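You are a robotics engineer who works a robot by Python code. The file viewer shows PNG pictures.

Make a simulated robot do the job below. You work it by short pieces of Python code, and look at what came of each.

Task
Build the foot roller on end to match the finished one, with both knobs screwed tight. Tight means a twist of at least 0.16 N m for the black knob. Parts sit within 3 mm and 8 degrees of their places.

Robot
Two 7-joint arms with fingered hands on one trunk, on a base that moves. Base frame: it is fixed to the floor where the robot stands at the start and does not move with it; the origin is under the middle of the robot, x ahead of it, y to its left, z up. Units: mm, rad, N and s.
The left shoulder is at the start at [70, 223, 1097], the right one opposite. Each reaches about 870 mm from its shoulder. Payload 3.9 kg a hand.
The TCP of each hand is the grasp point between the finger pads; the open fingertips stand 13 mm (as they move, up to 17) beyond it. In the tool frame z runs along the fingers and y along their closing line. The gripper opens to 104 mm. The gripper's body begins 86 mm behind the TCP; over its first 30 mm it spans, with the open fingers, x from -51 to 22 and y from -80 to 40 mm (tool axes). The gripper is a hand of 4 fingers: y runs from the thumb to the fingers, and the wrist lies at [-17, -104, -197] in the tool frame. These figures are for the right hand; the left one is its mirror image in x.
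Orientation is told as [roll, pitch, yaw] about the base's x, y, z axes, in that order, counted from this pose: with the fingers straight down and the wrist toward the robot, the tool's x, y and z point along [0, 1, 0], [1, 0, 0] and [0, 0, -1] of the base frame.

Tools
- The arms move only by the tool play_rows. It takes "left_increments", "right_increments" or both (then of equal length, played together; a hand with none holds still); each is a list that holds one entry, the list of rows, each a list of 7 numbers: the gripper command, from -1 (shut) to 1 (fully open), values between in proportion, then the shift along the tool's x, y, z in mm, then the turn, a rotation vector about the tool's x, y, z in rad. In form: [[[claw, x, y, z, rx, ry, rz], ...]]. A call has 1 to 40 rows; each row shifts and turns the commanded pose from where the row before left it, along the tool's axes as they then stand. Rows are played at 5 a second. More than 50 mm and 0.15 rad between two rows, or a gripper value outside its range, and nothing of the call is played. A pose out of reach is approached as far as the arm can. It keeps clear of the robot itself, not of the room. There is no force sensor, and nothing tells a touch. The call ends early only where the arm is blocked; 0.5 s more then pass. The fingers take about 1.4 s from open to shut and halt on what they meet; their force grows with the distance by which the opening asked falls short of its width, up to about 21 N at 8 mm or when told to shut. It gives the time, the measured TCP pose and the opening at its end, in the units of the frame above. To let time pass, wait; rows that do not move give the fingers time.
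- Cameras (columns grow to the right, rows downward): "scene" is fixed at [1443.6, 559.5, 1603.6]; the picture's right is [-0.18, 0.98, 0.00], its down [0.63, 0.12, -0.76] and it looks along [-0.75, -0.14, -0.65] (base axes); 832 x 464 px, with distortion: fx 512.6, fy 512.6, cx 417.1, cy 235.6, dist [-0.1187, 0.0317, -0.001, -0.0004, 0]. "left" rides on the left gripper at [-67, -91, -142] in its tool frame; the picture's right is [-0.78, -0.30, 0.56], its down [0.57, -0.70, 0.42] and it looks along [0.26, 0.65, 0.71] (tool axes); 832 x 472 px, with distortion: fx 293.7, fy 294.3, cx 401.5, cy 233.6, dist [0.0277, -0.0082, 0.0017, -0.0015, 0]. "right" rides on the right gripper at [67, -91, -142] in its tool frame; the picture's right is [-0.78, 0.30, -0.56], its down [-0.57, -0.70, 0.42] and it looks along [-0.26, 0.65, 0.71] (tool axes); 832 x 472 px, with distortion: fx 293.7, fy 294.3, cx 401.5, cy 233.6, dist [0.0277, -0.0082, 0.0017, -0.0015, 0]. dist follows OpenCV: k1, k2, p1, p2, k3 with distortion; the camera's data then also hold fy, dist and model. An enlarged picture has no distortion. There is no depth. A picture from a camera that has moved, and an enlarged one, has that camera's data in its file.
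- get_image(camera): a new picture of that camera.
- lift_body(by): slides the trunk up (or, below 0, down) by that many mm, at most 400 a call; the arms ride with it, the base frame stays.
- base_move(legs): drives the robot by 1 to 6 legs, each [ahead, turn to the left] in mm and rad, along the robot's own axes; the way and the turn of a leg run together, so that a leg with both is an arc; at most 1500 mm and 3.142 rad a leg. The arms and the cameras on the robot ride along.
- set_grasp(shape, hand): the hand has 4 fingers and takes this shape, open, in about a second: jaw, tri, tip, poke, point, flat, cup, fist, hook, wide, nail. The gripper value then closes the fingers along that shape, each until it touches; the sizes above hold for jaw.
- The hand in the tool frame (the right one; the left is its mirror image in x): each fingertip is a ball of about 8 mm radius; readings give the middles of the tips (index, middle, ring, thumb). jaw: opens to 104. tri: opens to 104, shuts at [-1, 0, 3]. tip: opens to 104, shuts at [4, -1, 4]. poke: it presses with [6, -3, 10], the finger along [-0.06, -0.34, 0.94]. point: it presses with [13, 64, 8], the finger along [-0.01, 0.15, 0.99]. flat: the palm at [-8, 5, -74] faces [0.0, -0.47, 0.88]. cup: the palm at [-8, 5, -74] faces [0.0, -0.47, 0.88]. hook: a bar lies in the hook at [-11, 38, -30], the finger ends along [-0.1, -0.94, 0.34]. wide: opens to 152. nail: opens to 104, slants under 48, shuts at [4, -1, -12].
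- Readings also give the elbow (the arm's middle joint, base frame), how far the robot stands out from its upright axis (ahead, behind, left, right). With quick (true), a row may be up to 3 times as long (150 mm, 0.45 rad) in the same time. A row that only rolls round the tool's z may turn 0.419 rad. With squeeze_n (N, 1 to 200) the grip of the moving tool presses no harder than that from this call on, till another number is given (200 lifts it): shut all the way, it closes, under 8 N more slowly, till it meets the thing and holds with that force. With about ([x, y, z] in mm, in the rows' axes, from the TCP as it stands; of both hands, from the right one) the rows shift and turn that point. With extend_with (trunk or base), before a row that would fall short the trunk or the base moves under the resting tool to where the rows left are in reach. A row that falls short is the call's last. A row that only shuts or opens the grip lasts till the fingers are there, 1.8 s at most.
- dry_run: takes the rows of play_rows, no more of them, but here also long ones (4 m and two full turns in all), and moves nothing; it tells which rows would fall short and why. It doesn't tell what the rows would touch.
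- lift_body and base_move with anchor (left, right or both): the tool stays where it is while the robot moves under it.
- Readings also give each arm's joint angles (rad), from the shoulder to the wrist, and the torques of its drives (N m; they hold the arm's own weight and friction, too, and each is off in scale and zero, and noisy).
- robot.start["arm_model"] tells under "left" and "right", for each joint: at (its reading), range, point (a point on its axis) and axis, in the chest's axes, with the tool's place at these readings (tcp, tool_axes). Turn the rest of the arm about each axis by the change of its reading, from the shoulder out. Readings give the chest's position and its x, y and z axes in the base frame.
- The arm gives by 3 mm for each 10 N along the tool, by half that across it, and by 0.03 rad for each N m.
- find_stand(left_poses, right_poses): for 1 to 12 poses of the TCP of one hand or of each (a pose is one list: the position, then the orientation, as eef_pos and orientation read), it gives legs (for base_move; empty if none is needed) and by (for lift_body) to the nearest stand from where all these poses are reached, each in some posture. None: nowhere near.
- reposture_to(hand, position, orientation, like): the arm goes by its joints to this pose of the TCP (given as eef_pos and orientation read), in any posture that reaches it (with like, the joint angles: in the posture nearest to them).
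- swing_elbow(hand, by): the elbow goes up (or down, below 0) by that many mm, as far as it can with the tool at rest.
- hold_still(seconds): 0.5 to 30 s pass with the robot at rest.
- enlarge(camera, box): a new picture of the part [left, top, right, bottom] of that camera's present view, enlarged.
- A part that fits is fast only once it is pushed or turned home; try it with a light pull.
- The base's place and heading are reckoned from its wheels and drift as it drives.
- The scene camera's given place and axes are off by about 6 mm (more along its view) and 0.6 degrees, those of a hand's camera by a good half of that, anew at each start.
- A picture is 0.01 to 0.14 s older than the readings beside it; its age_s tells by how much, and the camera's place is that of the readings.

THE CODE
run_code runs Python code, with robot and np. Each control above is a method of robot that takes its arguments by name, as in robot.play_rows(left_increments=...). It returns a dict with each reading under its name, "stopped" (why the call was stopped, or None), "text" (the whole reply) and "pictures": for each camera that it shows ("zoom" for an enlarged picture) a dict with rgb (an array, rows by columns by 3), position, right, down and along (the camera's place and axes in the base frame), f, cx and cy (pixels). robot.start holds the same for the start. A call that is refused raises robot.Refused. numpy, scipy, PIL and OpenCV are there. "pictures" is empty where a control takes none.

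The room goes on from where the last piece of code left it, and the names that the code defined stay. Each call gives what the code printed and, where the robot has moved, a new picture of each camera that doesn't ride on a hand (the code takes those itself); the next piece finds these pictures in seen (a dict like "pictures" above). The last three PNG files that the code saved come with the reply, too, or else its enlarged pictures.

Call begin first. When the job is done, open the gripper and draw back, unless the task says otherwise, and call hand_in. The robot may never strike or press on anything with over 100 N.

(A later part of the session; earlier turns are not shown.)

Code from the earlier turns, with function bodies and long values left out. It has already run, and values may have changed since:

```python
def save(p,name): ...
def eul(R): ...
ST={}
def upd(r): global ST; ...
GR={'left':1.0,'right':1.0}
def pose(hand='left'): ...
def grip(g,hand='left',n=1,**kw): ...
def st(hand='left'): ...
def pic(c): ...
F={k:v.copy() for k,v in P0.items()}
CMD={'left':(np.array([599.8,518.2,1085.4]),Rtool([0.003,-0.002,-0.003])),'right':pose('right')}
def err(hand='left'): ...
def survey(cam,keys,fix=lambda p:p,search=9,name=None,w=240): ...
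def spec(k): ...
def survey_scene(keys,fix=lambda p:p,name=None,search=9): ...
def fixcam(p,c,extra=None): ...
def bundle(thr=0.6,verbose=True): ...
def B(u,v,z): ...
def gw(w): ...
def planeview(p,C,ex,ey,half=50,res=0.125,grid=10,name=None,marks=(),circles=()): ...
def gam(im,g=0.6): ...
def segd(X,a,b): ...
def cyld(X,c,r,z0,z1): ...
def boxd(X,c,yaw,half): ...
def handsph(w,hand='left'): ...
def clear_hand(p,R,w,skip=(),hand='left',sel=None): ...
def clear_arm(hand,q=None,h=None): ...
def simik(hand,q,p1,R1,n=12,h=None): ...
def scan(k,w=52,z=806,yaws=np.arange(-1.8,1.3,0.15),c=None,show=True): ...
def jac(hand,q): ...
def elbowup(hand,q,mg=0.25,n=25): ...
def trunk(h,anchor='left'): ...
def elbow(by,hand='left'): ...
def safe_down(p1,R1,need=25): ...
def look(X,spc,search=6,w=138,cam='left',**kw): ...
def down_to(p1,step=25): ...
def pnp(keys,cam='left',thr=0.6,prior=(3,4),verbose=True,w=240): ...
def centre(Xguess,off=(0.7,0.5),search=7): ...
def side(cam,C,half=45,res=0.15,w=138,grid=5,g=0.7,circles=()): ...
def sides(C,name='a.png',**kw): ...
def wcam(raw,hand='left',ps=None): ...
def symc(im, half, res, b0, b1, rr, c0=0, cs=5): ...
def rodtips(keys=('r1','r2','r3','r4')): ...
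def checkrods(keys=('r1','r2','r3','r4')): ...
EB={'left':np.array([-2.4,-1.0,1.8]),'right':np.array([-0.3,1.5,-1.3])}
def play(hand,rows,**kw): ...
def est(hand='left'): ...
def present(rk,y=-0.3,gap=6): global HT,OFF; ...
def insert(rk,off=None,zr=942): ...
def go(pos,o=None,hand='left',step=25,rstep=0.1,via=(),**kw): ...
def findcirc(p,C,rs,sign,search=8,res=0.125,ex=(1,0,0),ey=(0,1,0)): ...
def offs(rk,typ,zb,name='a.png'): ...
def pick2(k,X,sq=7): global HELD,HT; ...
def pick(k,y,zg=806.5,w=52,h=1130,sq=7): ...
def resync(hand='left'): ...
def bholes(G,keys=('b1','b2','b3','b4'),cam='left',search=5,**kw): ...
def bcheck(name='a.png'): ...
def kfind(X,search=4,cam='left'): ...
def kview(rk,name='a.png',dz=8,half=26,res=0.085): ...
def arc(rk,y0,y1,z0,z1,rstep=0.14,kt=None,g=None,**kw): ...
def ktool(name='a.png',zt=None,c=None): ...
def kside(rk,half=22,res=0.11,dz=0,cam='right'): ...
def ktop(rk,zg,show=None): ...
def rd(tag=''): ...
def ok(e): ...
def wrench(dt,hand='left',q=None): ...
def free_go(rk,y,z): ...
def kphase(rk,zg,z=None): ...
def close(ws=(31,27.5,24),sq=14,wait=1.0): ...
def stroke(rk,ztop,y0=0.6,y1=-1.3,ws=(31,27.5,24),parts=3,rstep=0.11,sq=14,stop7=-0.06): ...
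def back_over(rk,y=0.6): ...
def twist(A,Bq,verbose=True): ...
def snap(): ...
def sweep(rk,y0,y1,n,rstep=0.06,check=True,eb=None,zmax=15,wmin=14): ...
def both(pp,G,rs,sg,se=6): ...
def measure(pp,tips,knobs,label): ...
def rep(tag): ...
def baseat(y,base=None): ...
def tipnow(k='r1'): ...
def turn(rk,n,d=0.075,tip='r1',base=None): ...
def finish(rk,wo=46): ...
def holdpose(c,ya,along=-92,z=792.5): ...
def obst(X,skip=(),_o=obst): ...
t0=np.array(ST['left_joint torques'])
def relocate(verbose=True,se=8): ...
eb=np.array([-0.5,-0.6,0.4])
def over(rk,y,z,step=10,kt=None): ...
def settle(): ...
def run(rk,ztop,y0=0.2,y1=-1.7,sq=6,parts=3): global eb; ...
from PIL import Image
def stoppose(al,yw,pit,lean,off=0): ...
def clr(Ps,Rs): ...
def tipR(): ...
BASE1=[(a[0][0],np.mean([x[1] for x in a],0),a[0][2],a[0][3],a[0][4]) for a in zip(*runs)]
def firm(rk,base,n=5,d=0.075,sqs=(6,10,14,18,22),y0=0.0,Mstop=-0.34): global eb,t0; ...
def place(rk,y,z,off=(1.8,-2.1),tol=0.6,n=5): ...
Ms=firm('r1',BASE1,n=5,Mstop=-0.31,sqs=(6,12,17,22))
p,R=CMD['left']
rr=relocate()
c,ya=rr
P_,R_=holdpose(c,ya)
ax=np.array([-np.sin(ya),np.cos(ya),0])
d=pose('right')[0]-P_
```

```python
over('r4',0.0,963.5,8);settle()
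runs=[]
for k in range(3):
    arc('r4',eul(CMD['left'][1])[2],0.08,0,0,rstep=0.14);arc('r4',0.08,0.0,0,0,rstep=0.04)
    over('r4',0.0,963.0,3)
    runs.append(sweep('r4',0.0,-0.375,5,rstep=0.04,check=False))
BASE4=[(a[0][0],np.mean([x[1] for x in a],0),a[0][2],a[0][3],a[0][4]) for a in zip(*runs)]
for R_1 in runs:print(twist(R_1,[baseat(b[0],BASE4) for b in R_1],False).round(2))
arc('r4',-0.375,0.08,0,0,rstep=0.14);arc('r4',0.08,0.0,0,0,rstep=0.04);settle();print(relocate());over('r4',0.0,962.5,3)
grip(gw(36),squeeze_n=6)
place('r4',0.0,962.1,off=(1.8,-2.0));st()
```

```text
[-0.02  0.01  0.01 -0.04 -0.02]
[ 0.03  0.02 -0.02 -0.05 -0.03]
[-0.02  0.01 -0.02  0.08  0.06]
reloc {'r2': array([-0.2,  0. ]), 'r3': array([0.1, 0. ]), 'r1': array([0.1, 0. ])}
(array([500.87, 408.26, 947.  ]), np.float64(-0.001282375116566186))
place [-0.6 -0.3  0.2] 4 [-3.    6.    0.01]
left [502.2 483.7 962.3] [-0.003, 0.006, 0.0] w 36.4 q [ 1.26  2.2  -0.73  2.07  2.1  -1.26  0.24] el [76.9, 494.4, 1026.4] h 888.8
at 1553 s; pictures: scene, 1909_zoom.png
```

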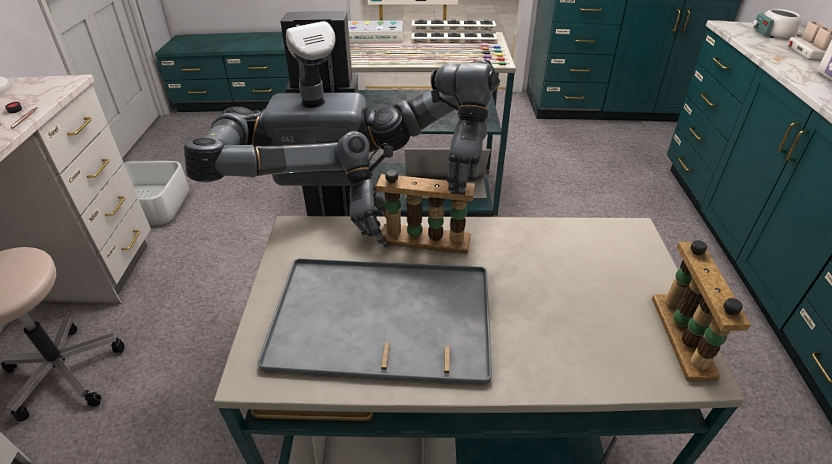

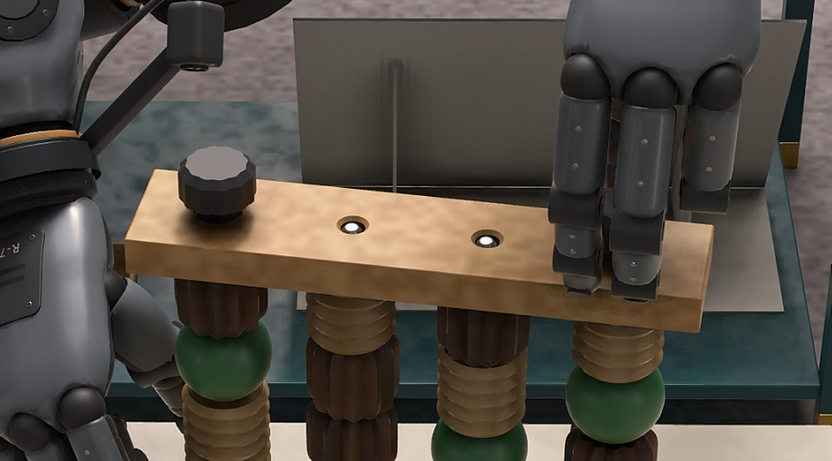

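```python
Ms=firm('r4',BASE4,n=3,Mstop=-0.31,sqs=(6,12,17,22));print(Ms.round(2))
rr=relocate();print(rr)
if rr is not None:
    over('r4',eul(CMD['left'][1])[2],964,3)
    arc('r4',eul(CMD['left'][1])[2],-1.5,0,0,rstep=0.14)
    rr=relocate(False);ya=rr[1]
    ph=kphase('r4',969.7);print(ph,'rel',round((ph[0]-np.degrees(ya))%30,1),ktop('r4',969.7)[:3])
    ph=kphase('r1',970.2);print('r1',ph,'rel',round((ph[0]-np.degrees(ya))%30,1))
```

```text
pre 32.7 [ 0.1  0.1 -0.1] [-2.63 -1.16 -1.27] [[-9.9, 24.2, 3.9], [10.9, 24.3, 4.3], [0.6, -25.9, 3.0]]
sq6 22.4 [0.7 0.6 0.5] [-2.87 -0.74 -1.2 ] [[-8.3, 17.1, 3.8], [10.4, 18.3, 4.3], [-0.4, -22.7, 2.7]]
sq12 20.7 [0.6 0.5 0.6] [-4.54 -0.64 -2.27] [[-8.5, 16.4, 4.2], [10.4, 18.3, 4.3], [-0.2, -21.7, 3.2]]
sq17 21.3 [0.6 0.5 0.4] [-4.34 -0.2  -1.75] [[-8.5, 16.4, 4.2], [10.4, 18.3, 4.3], [-0.2, -21.7, 3.2]]
sq22 21.0 [0.6 0.4 0.4] [-4.78 -0.2  -2.01] [[-8.5, 16.4, 4.2], [10.5, 16.4, 4.7], [-0.2, -21.7, 3.2]]
  y-0.07 w20.7 e [0.69 1.02 0.3 ] F [-0.33 -0.04  0.03] Mz -0.036 d7 -0.03
       [[-8.5, 16.4, 4.2], [10.5, 16.4, 4.7], [-1.2, -21.6, 2.7]] rot err [-2.77  3.21  1.  ]
  y-0.15 w19.6 e [0.9  1.03 0.5 ] F [ 0.45 -1.54  1.19] Mz -0.045 d7 0.01
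       [[-8.5, 16.4, 4.2], [10.5, 16.4, 4.7], [-1.3, -21.3, 3.8]] rot err [-5.06  6.81  6.02]
  y-0.22 w19.3 e [1.51 0.73 0.4 ] F [-1.45 -1.52  1.52] Mz -0.297 d7 -0.17
       [[-8.5, 16.4, 4.2], [10.5, 16.4, 4.7], [-2.8, -21.0, 3.4]] rot err [-4.21  4.03  5.01]
[-0.04 -0.04 -0.3 ]
reloc {'r2': array([-0.1, -0.9]), 'r3': array([ 0.6, -0.9]), 'r1': array([-0.2, -0.9])}
(array([501.17, 407.39, 947.  ]), np.float64(-0.009728021829940382))
(np.float64(15.5), np.float64(0.27)) rel 16.1 (np.float64(969.56), 0.17, 0.74)
r1 (np.float64(19.4), np.float64(0.26)) rel 20.0
at 1565 s; pictures: scene, 1934_zoom.png, 1935_zoom.png, 1936_zoom.png
```

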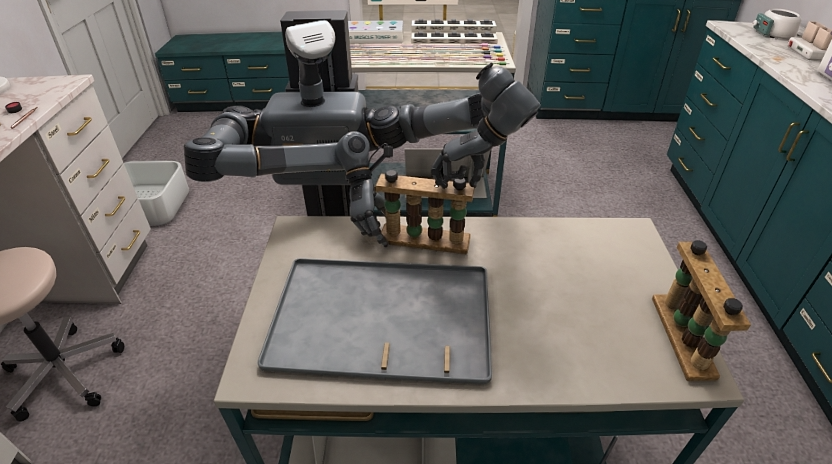

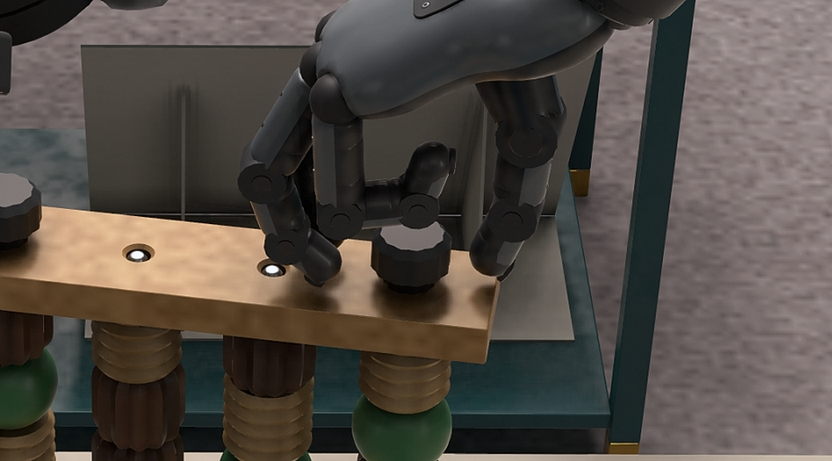

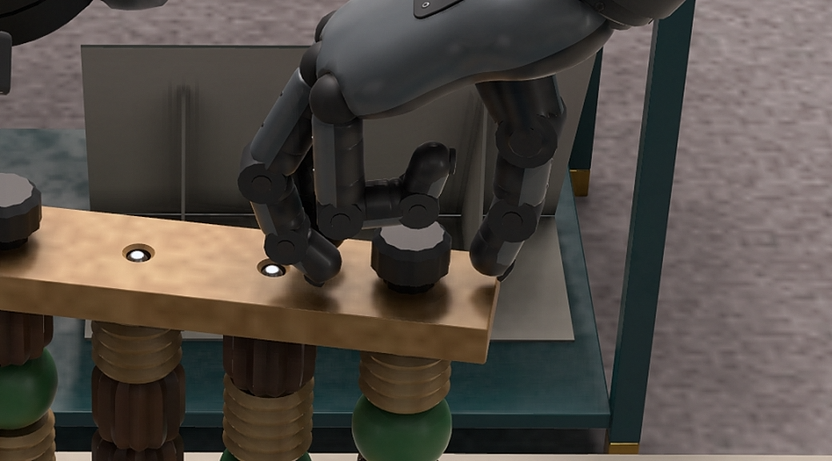

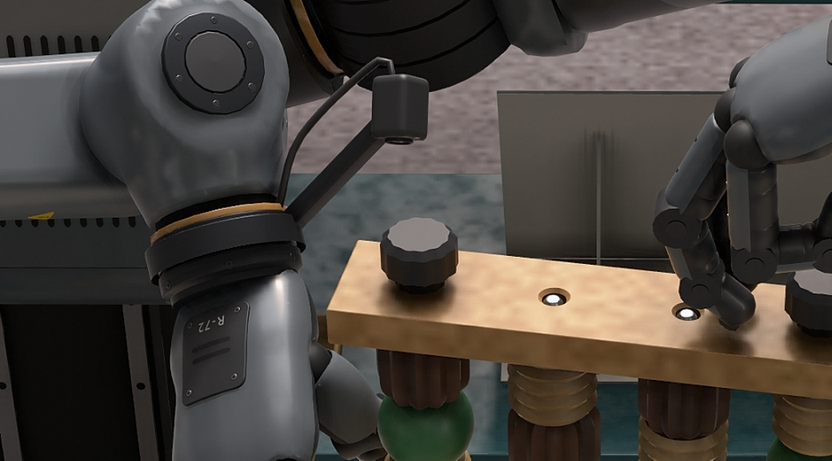

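```python
arc('r4',-1.5,0.08,0,0,rstep=0.14);arc('r4',0.08,0.0,0,0,rstep=0.04);settle();print(relocate());over('r4',0.0,962.5,3)
grip(gw(36),squeeze_n=6)
place('r4',0.0,962.0,off=(1.8,-2.1));st()
def firm2(rk,base,n=5,d=0.075,sqs=(6,12,17,22),need=2):
    global eb,t0
    eb=EB['left'].copy();t0=np.array(ST['left_joint torques']);Ms=[];good=True
    grip(gw(33),squeeze_n=6);rep('pre')
    for sq in sqs:
        grip(-1,squeeze_n=sq);upd(robot.hold_still(seconds=0.7 if sq==sqs[0] else 0.5));e=rep(f'sq{sq}')
        if e[2]>5 or np.linalg.norm(e[:2])>4.5 or ST['left_gripper_width']<15:good=False;break
    y=0.0
    while good and len(Ms)<n:
        A=sweep(rk,y,y-d,1,rstep=0.04,eb=eb,check=False);y-=d
        Ms+=list(twist(A,[baseat(y,base)]));print('      ',[ST['left_fingertips'][i] for i in(0,1,3)],'rot err',err()[1])
        if A[0][3][2]>4 or np.linalg.norm(A[0][3][:2])>4 or A[0][4]<16.5 or (np.array(Ms)<-0.21).sum()>=need:break
    grip(gw(46));EB['left']=eb
    return np.array(Ms)
Ms=firm2('r4',BASE4);print(Ms.round(2))
rr=relocate();print(rr)
if rr is not None:
    over('r4',eul(CMD['left'][1])[2],964,3)
    arc('r4',eul(CMD['left'][1])[2],-1.5,0,0,rstep=0.14)
    rr=relocate(False);ya=rr[1]
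    ph=kphase('r4',969.7);print(ph,'rel',round((ph[0]-np.degrees(ya))%30,1),ktop('r4',969.7)[:3])
```

```text
reloc {'r2': array([-0.2,  0. ]), 'r3': array([ 0.2, -0.1]), 'r1': array([0., 0.])}
(array([501.27, 407.31, 947.  ]), np.float64(-0.01215563954070038))
place [ 1.  -1.5 -0.1] 4 [-2.  3.  0.]
left [505.  481.4 961.9] [-0.002, 0.003, 0.0] w 36.6 q [ 1.31  2.19 -0.77  2.09  2.09 -1.26  0.25] el [73.1, 496.4, 1028.6] h 890.4
pre 34.2 [ 0.1  0.2 -0.3] [-1.78 -0.66 -0.38] [[-9.2, 24.1, 4.2], [10.3, 24.3, 4.2], [-0.5, -24.0, 3.2]]
sq6 21.8 [ 0.2 -0.1 -0.3] [0.73 0.1  0.45] [[-7.6, 16.0, 4.7], [11.4, 18.3, 3.9], [-0.1, -22.2, 3.4]]
sq12 21.8 [ 0.3 -0.2  0.2] [-2.07  0.52 -0.16] [[-7.6, 16.0, 4.7], [11.4, 18.3, 3.9], [0.1, -20.5, 3.3]]
sq17 20.5 [ 0.3 -0.3  0.2] [-1.97  0.81 -0.34] [[-8.1, 15.2, 3.8], [11.4, 18.3, 4.2], [0.1, -20.5, 3.3]]
sq22 20.3 [ 0.2 -0.3  0.2] [-1.3   1.15  0.28] [[-8.1, 15.2, 3.8], [11.4, 18.3, 4.2], [0.1, -20.5, 3.3]]
  y-0.07 w20.5 e [0.09 0.02 0.1 ] F [ 1.21  0.33 -0.3 ] Mz 0.033 d7 0.00
       [[-8.1, 15.2, 3.8], [11.4, 18.3, 4.2], [-0.8, -20.0, 3.4]] rot err [-1.77  3.14  0.  ]
  y-0.15 w19.3 e [-1.4   0.93 -1.2 ] F [ 1.12  0.36 -0.06] Mz -0.120 d7 -0.12
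       [[-8.1, 15.2, 3.8], [11.0, 17.3, 3.1], [-3.2, -20.0, 2.7]] rot err [-1.14 -0.84 -1.  ]
  y-0.22 w19.2 e [-0.89  1.13 -1.5 ] F [ 0.24 -1.36 -0.78] Mz -0.351 d7 -0.24
       [[-8.1, 15.2, 3.8], [11.1, 17.2, 2.4], [-3.2, -20.0, 2.7]] rot err [-3.15 -0.31  4.  ]
  y-0.30 w19.4 e [-1.07  1.42 -1.5 ] F [ 0.38 -0.07 -0.5 ] Mz -0.334 d7 -0.27
       [[-8.1, 15.2, 3.8], [11.1, 17.2, 2.4], [-3.2, -20.0, 2.7]] rot err [-3.75 -1.99  5.  ]
[ 0.03 -0.12 -0.35 -0.33]
reloc {'r2': array([0.5, 0.1]), 'r3': array([1. , 0.2]), 'r1': array([0.2, 0.1])}
(array([502.04, 407.51, 947.  ]), np.float64(-0.01937035615858444))
(np.float64(10.6), np.float64(0.26)) rel 11.7 (np.float64(969.46), 0.29, 0.73)
at 1588 s; pictures: scene, 1969_zoom.png, 1970_zoom.png, 1971_zoom.png
```

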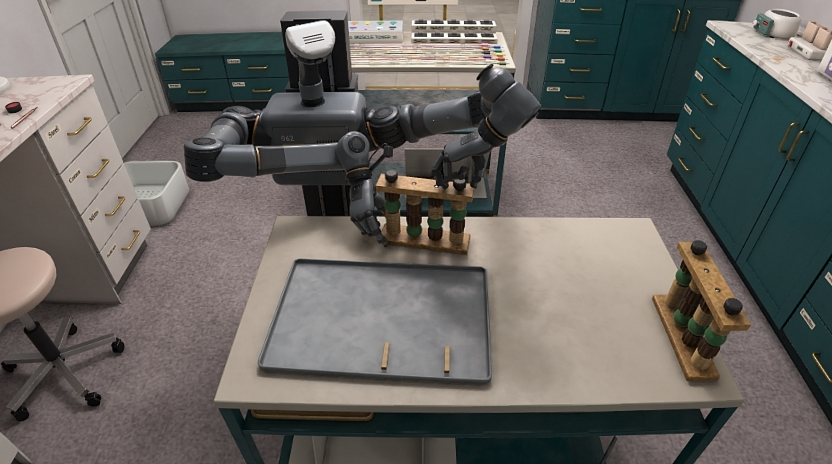

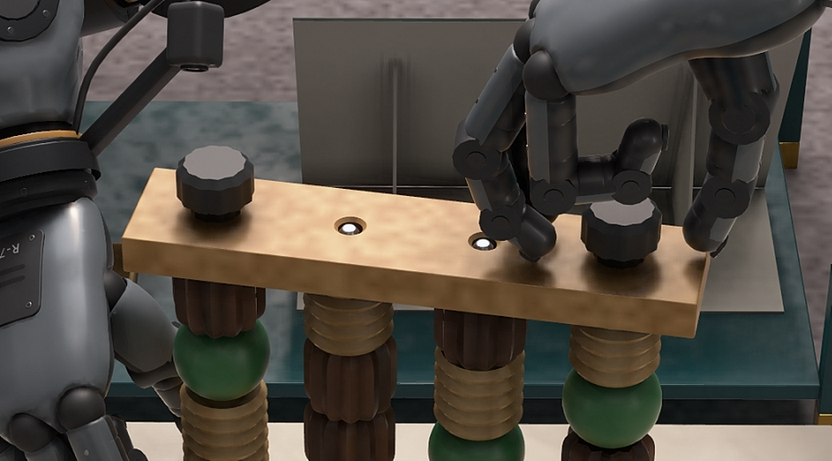

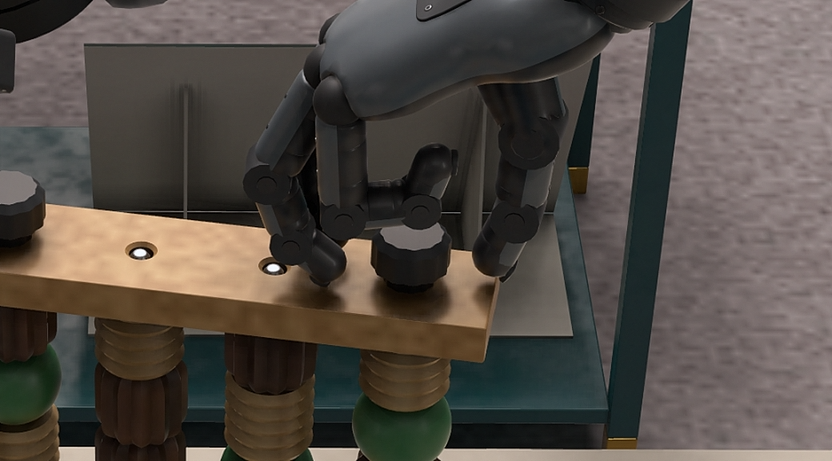

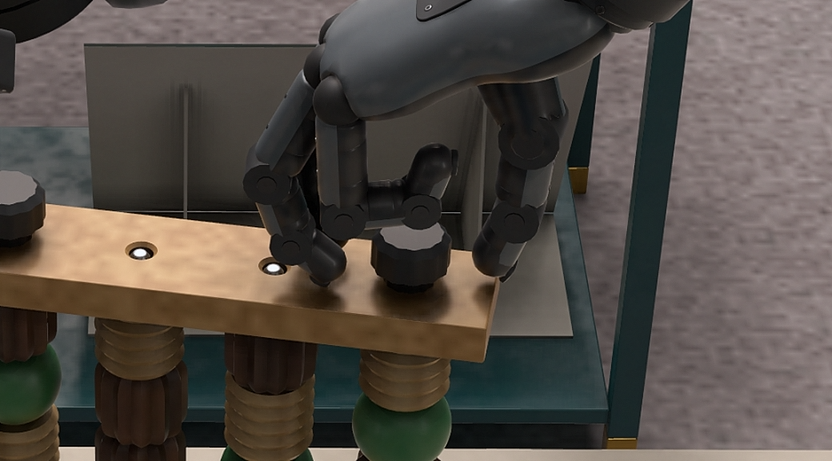

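```python
p,R=CMD['left'];go(p+[0,0,50],None,step=12)
go([500,630,1020],[0,-0.3,-0.3],step=25,rstep=0.12);st()
KTOPZ={'r1':970.2,'r4':969.6}
rr=relocate();print(rr);c,ya=rr
P_,R_=holdpose(c,ya);d=pose('right')[0]-P_;print(d)
grip(gw(76),hand='right')
go(CMD['right'][0]-d*0.8,R_,hand='right',step=2);print(pose('right')[0]-P_)
grip(gw(68),hand='right',squeeze_n=8);grip(-1,hand='right',squeeze_n=8);grip(-1,hand='right',squeeze_n=16)
print(ST['right_gripper_width'],ST['right_fingertips'],err('right'))
rr=relocate();print(rr)
```

```text
left [ 500.5  630.3 1020.5] [-0.005, -0.301, -0.301] w 45.9 q [ 1.99  2.06 -1.42  1.46  2.27 -1.38 -0.51] el [107.8, 517.5, 998.4] h 890.5
reloc {'r2': array([-0.1,  0. ]), 'r3': array([0., 0.]), 'r1': array([0., 0.]), 'r4': array([-0.2,  0. ])}
(array([501.99, 407.51, 947.  ]), np.float64(-0.01816399119507153))
[0.31 2.73 1.03]
[-0.49  0.73 -0.17]
63.7 [[9.6, 37.5, 5.5], [-10.9, -2.2, -57.0], [-30.4, -4.6, -64.8], [-0.3, -38.0, 3.1]] (array([-2.21, -1.01,  0.32]), array([-2.91, -2.7 ,  3.15]))
reloc {'r2': array([-0.1,  0. ]), 'r3': array([0.1, 0. ]), 'r1': array([0., 0.]), 'r4': array([0., 0.])}
(array([501.99, 407.51, 947.  ]), np.float64(-0.018646532796058636))
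at 1596 s; pictures: scene, 1975_zoom.png, 1981_zoom.png
```

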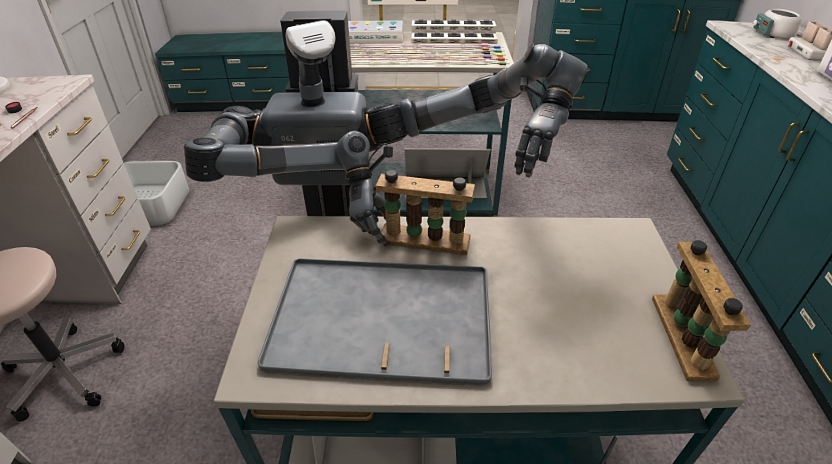

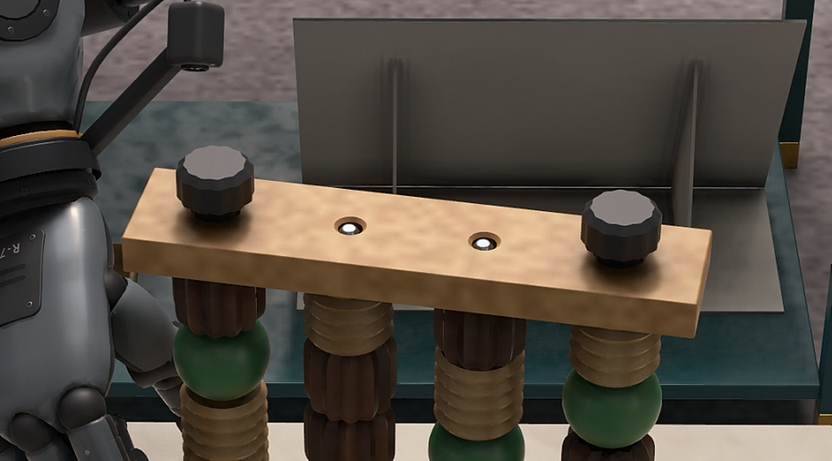

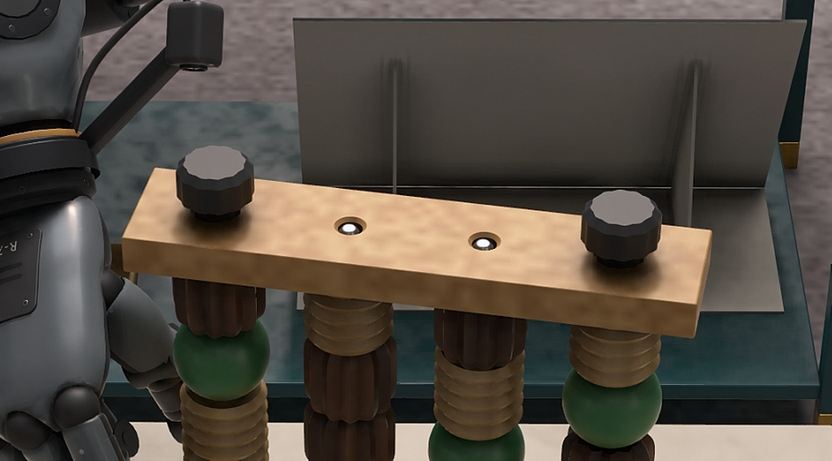

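```python
cT=np.array([511,421,947.]);yT=0.058
def slide(frac,rr):
    c,ya=rr;c2=c+(cT-c)*frac;y2=ya+(yT-ya)*frac
    Pa,Ra=holdpose(c,ya);Pb,Rb=holdpose(c2,y2)
    p,R=CMD['right']
    go(p+(Pb-Pa),Rb@Ra.T@R,hand='right',step=1.5,rstep=0.01)
    return relocate(False,9)
for fr in (0.25,0.33,0.5,0.9):
    r2=slide(fr,rr)
    print(r2,ST['right_gripper_width'],err('right')[0])
    if r2 is None:break
    rr=r2
```

```text
(array([503.43, 408.76, 947.  ]), np.float64(-0.0003057370699611838)) 63.4 [-3.04 -2.56  0.42]
(array([505.52, 412.32, 947.  ]), np.float64(0.02165033999852179)) 63.4 [-2.53 -3.51  0.22]
(array([507.74, 417.39, 947.  ]), np.float64(0.041663252533894794)) 60.3 [-1.55 -2.11 -0.08]
(array([509.62, 421.35, 947.  ]), np.float64(0.05907957902808343)) 59.8 [-2.92 -1.53 -0.28]
at 1601 s; pictures: scene, 1986_zoom.png, 1988_zoom.png, 1990_zoom.png
```

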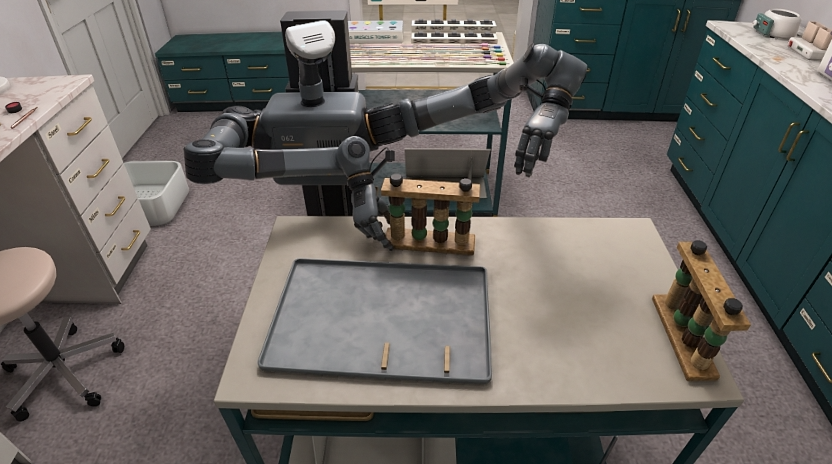

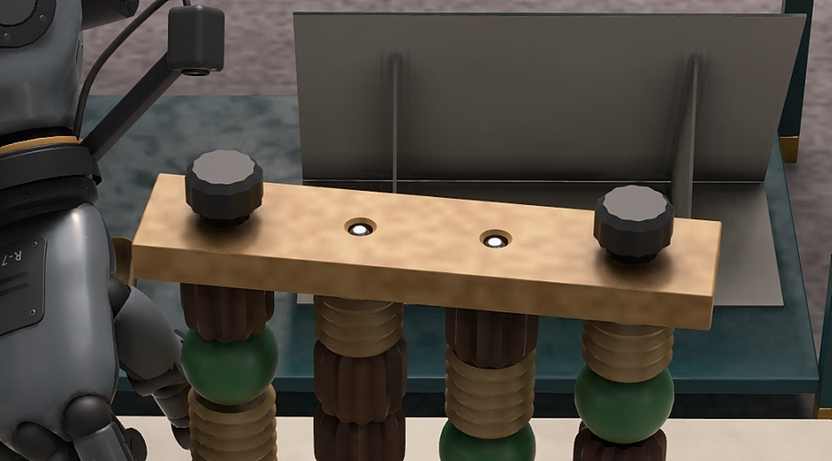

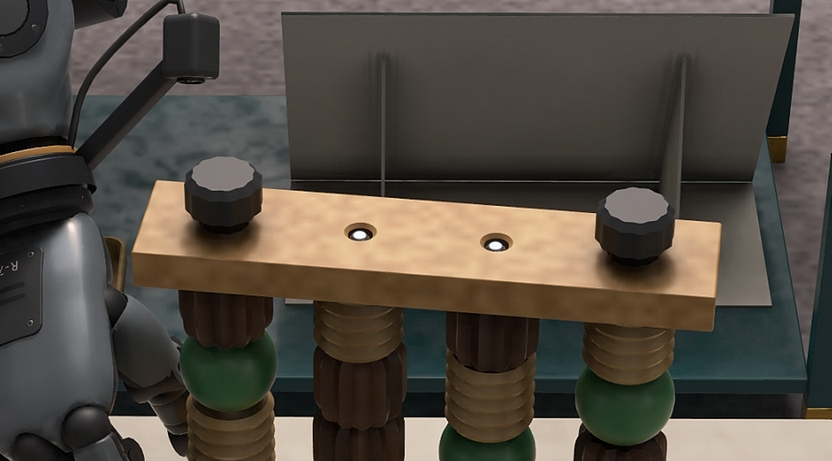

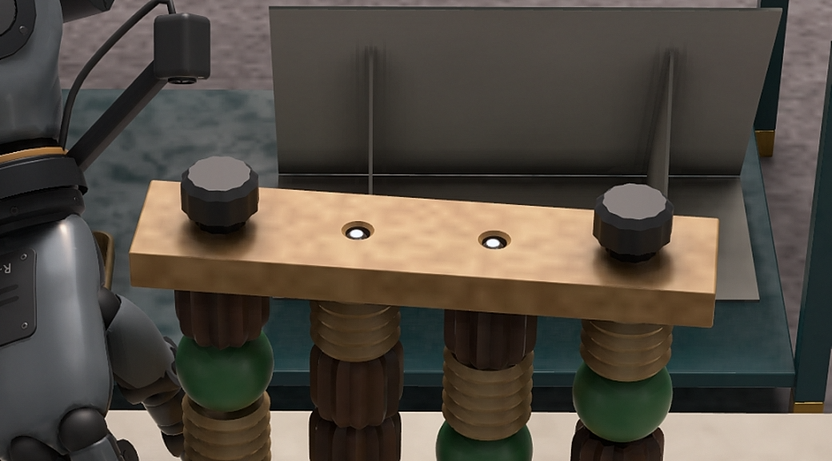

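```python
grip(gw(84),hand='right',squeeze_n=16)
rr=relocate();print(rr);c,ya=rr;ax=np.array([-np.sin(ya),np.cos(ya),0])
p,R=CMD['right']
go(p-ax*50+[0,0,25],None,hand='right',step=10)
go(p-ax*95+[0,0,90],None,hand='right',step=20)
go([680,20,980],[0,-0.55,1.5],hand='right',step=30,rstep=0.12,via=[([600,60,980],[0.3,-0.2,0.7])]);st('right')
rr=relocate();print(rr)
for k,zt in(('r1',970.2),('r4',969.6)):
    ph=kphase(k,zt);print(k,'rel',round((ph[0]-np.degrees(rr[1]))%30,1),ktop(k,zt)[:3])
a=robot.enlarge(camera='scene',box=[350,165,510,265])['pictures']['zoom'];save(a,'a.png')
b=robot.enlarge(camera='scene',box=[590,230,832,390])['pictures']['zoom'];save(b,'b.png')
```

```text
reloc {'r2': array([0. , 0.1]), 'r3': array([0.1, 0. ]), 'r1': array([-0.1,  0. ]), 'r4': array([-0.1,  0. ])}
(array([509.58, 421.39, 947.  ]), np.float64(0.058852877829256384))
right [678.2  17.8 980.4] [0.0, -0.553, 1.499] w 83.0 q [ 1.16  1.31 -0.46  1.83  2.32 -1.04 -0.47] el [454.3, -387.6, 929.8] h 890.2
reloc {'r2': array([0., 0.]), 'r3': array([ 0.1, -0.1]), 'r1': array([-0.1, -0.1]), 'r4': array([-0.1,  0. ])}
(array([509.55, 421.32, 947.  ]), np.float64(0.058583721238719993))
r1 rel 19.8 (np.float64(970.41), 0.0, 0.8)
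r4 rel 11.7 (np.float64(969.79), 0.21, 0.96)
at 1608 s; pictures: scene, a.png, b.png
```

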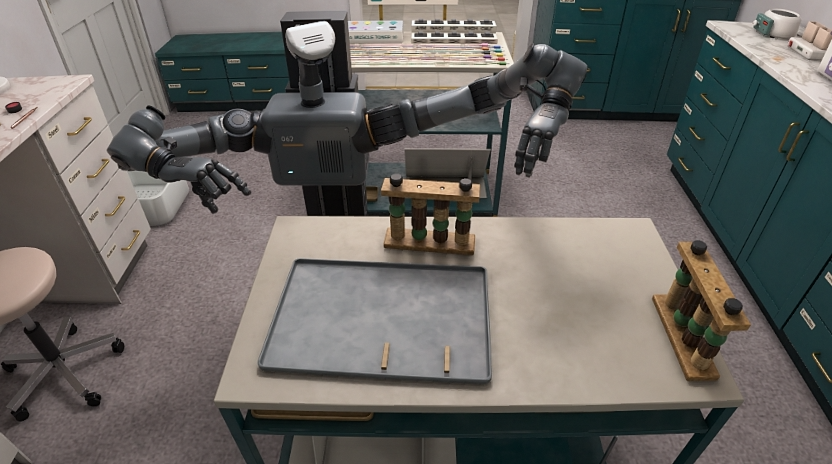

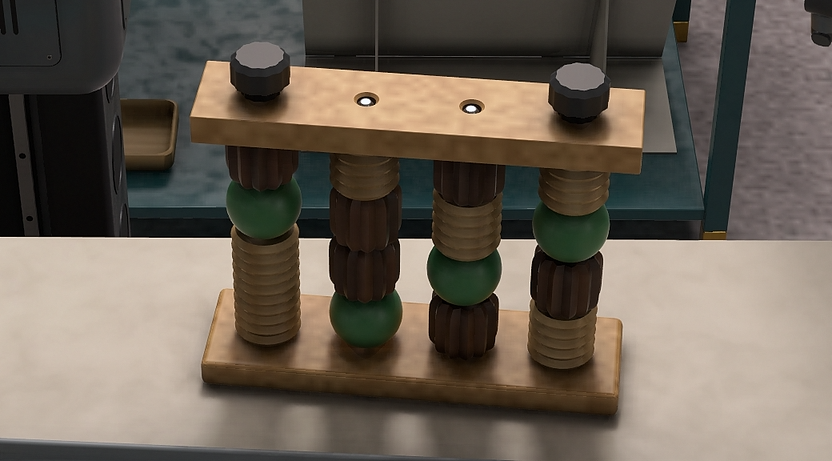

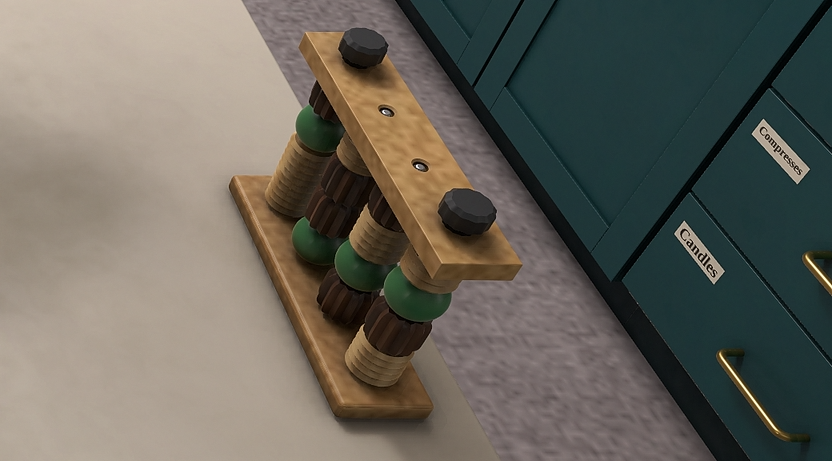

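```python
go([690,200,905],[0,-0.6,1.7],hand='right',step=25,rstep=0.1);st('right')
ims=[kside(k,half=24,res=0.11,dz=-6) for k in('r1','r4')]
ims=[np.array(i) for i in ims]
Image.fromarray(np.hstack(ims)).save('k.png')
save(pic('right'),'r.png')
```

```text
right [686.5 196.4 904.1] [0.002, -0.598, 1.702] w 83.0 q [ 1.3   0.8  -0.72  1.6   2.13 -0.94 -0.59] el [531.5, -263.1, 891.7] h 889.3
at 1611 s; pictures: scene, k.png, r.png
```

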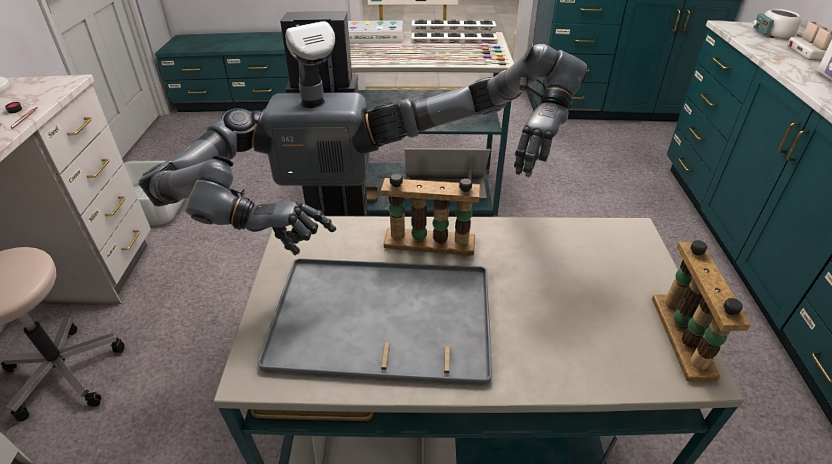

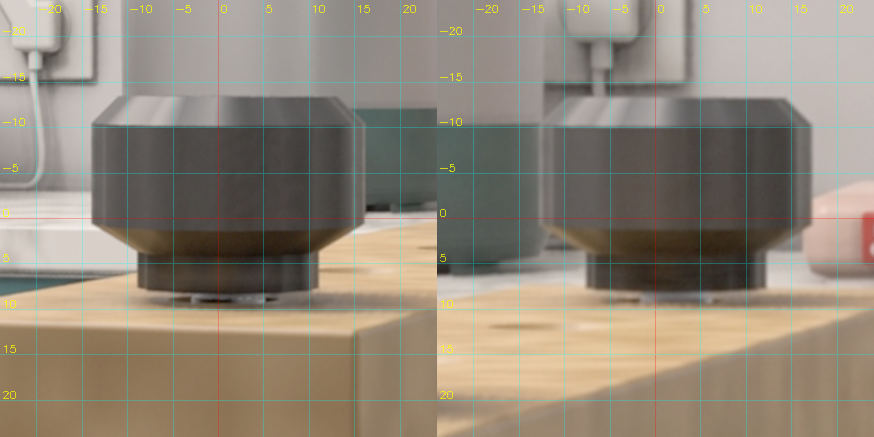

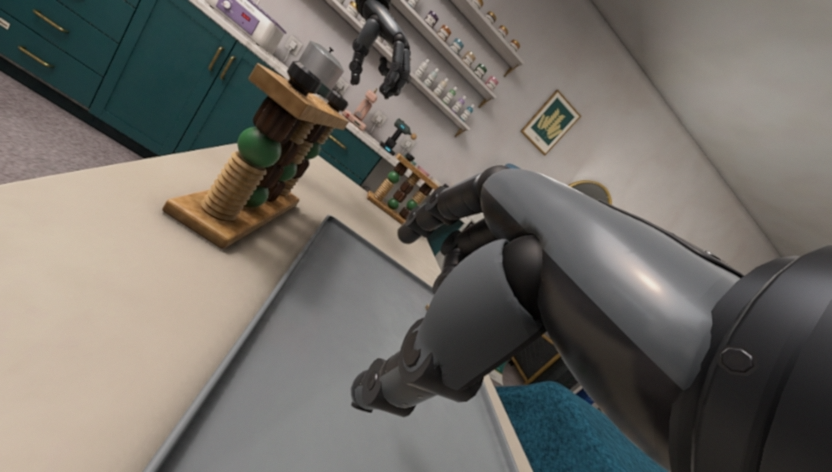

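```python
go([660,-80,1010],[0,-0.55,1.5],hand='right',step=30,rstep=0.1)
go([480,680,1060],[0,-0.3,-0.3],step=25)
grip(1.0);grip(1.0,hand='right');upd(robot.hold_still(seconds=2.0))
st();st('right');rr=relocate();print(rr)
for k,zt in(('r1',970.2),('r4',969.6)):
    ph=kphase(k,zt);print(k,'rel',round((ph[0]-np.degrees(rr[1]))%30,1))
a=robot.enlarge(camera='scene',box=[350,165,510,265])['pictures']['zoom'];save(a,'a.png')
```

```text
left [ 480.8  679.1 1059.5] [-0.004, -0.299, -0.302] w 101.1 q [ 2.1   1.9  -1.43  1.08  2.22 -1.59 -0.63] el [145.6, 520.2, 1023.3] h 890.6
right [ 658.7  -80.2 1011.7] [-0.007, -0.547, 1.506] w 95.7 q [ 0.98  1.5  -0.22  1.76  2.53 -1.23 -0.59] el [402.3, -424.6, 941.6] h 890.6
reloc {'r2': array([0. , 0.1]), 'r3': array([0.1, 0. ]), 'r1': array([0., 0.]), 'r4': array([-0.1,  0. ])}
(array([509.55, 421.35, 947.  ]), np.float64(0.05907975310949121))
r1 rel 19.7
r4 rel 11.6
at 1624 s; pictures: scene, a.png
```

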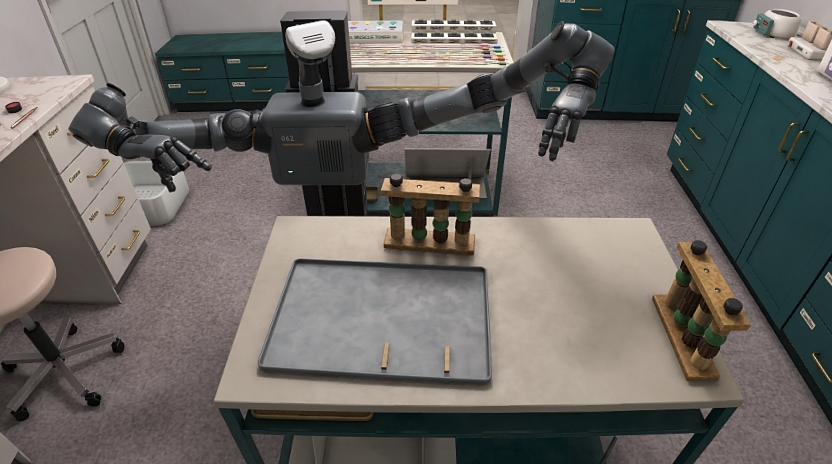

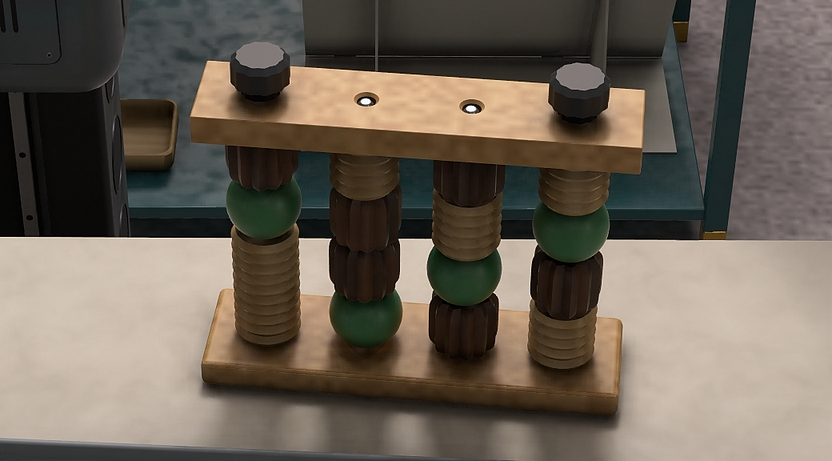

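Request:
hand_in()

```text
Handed in.
```

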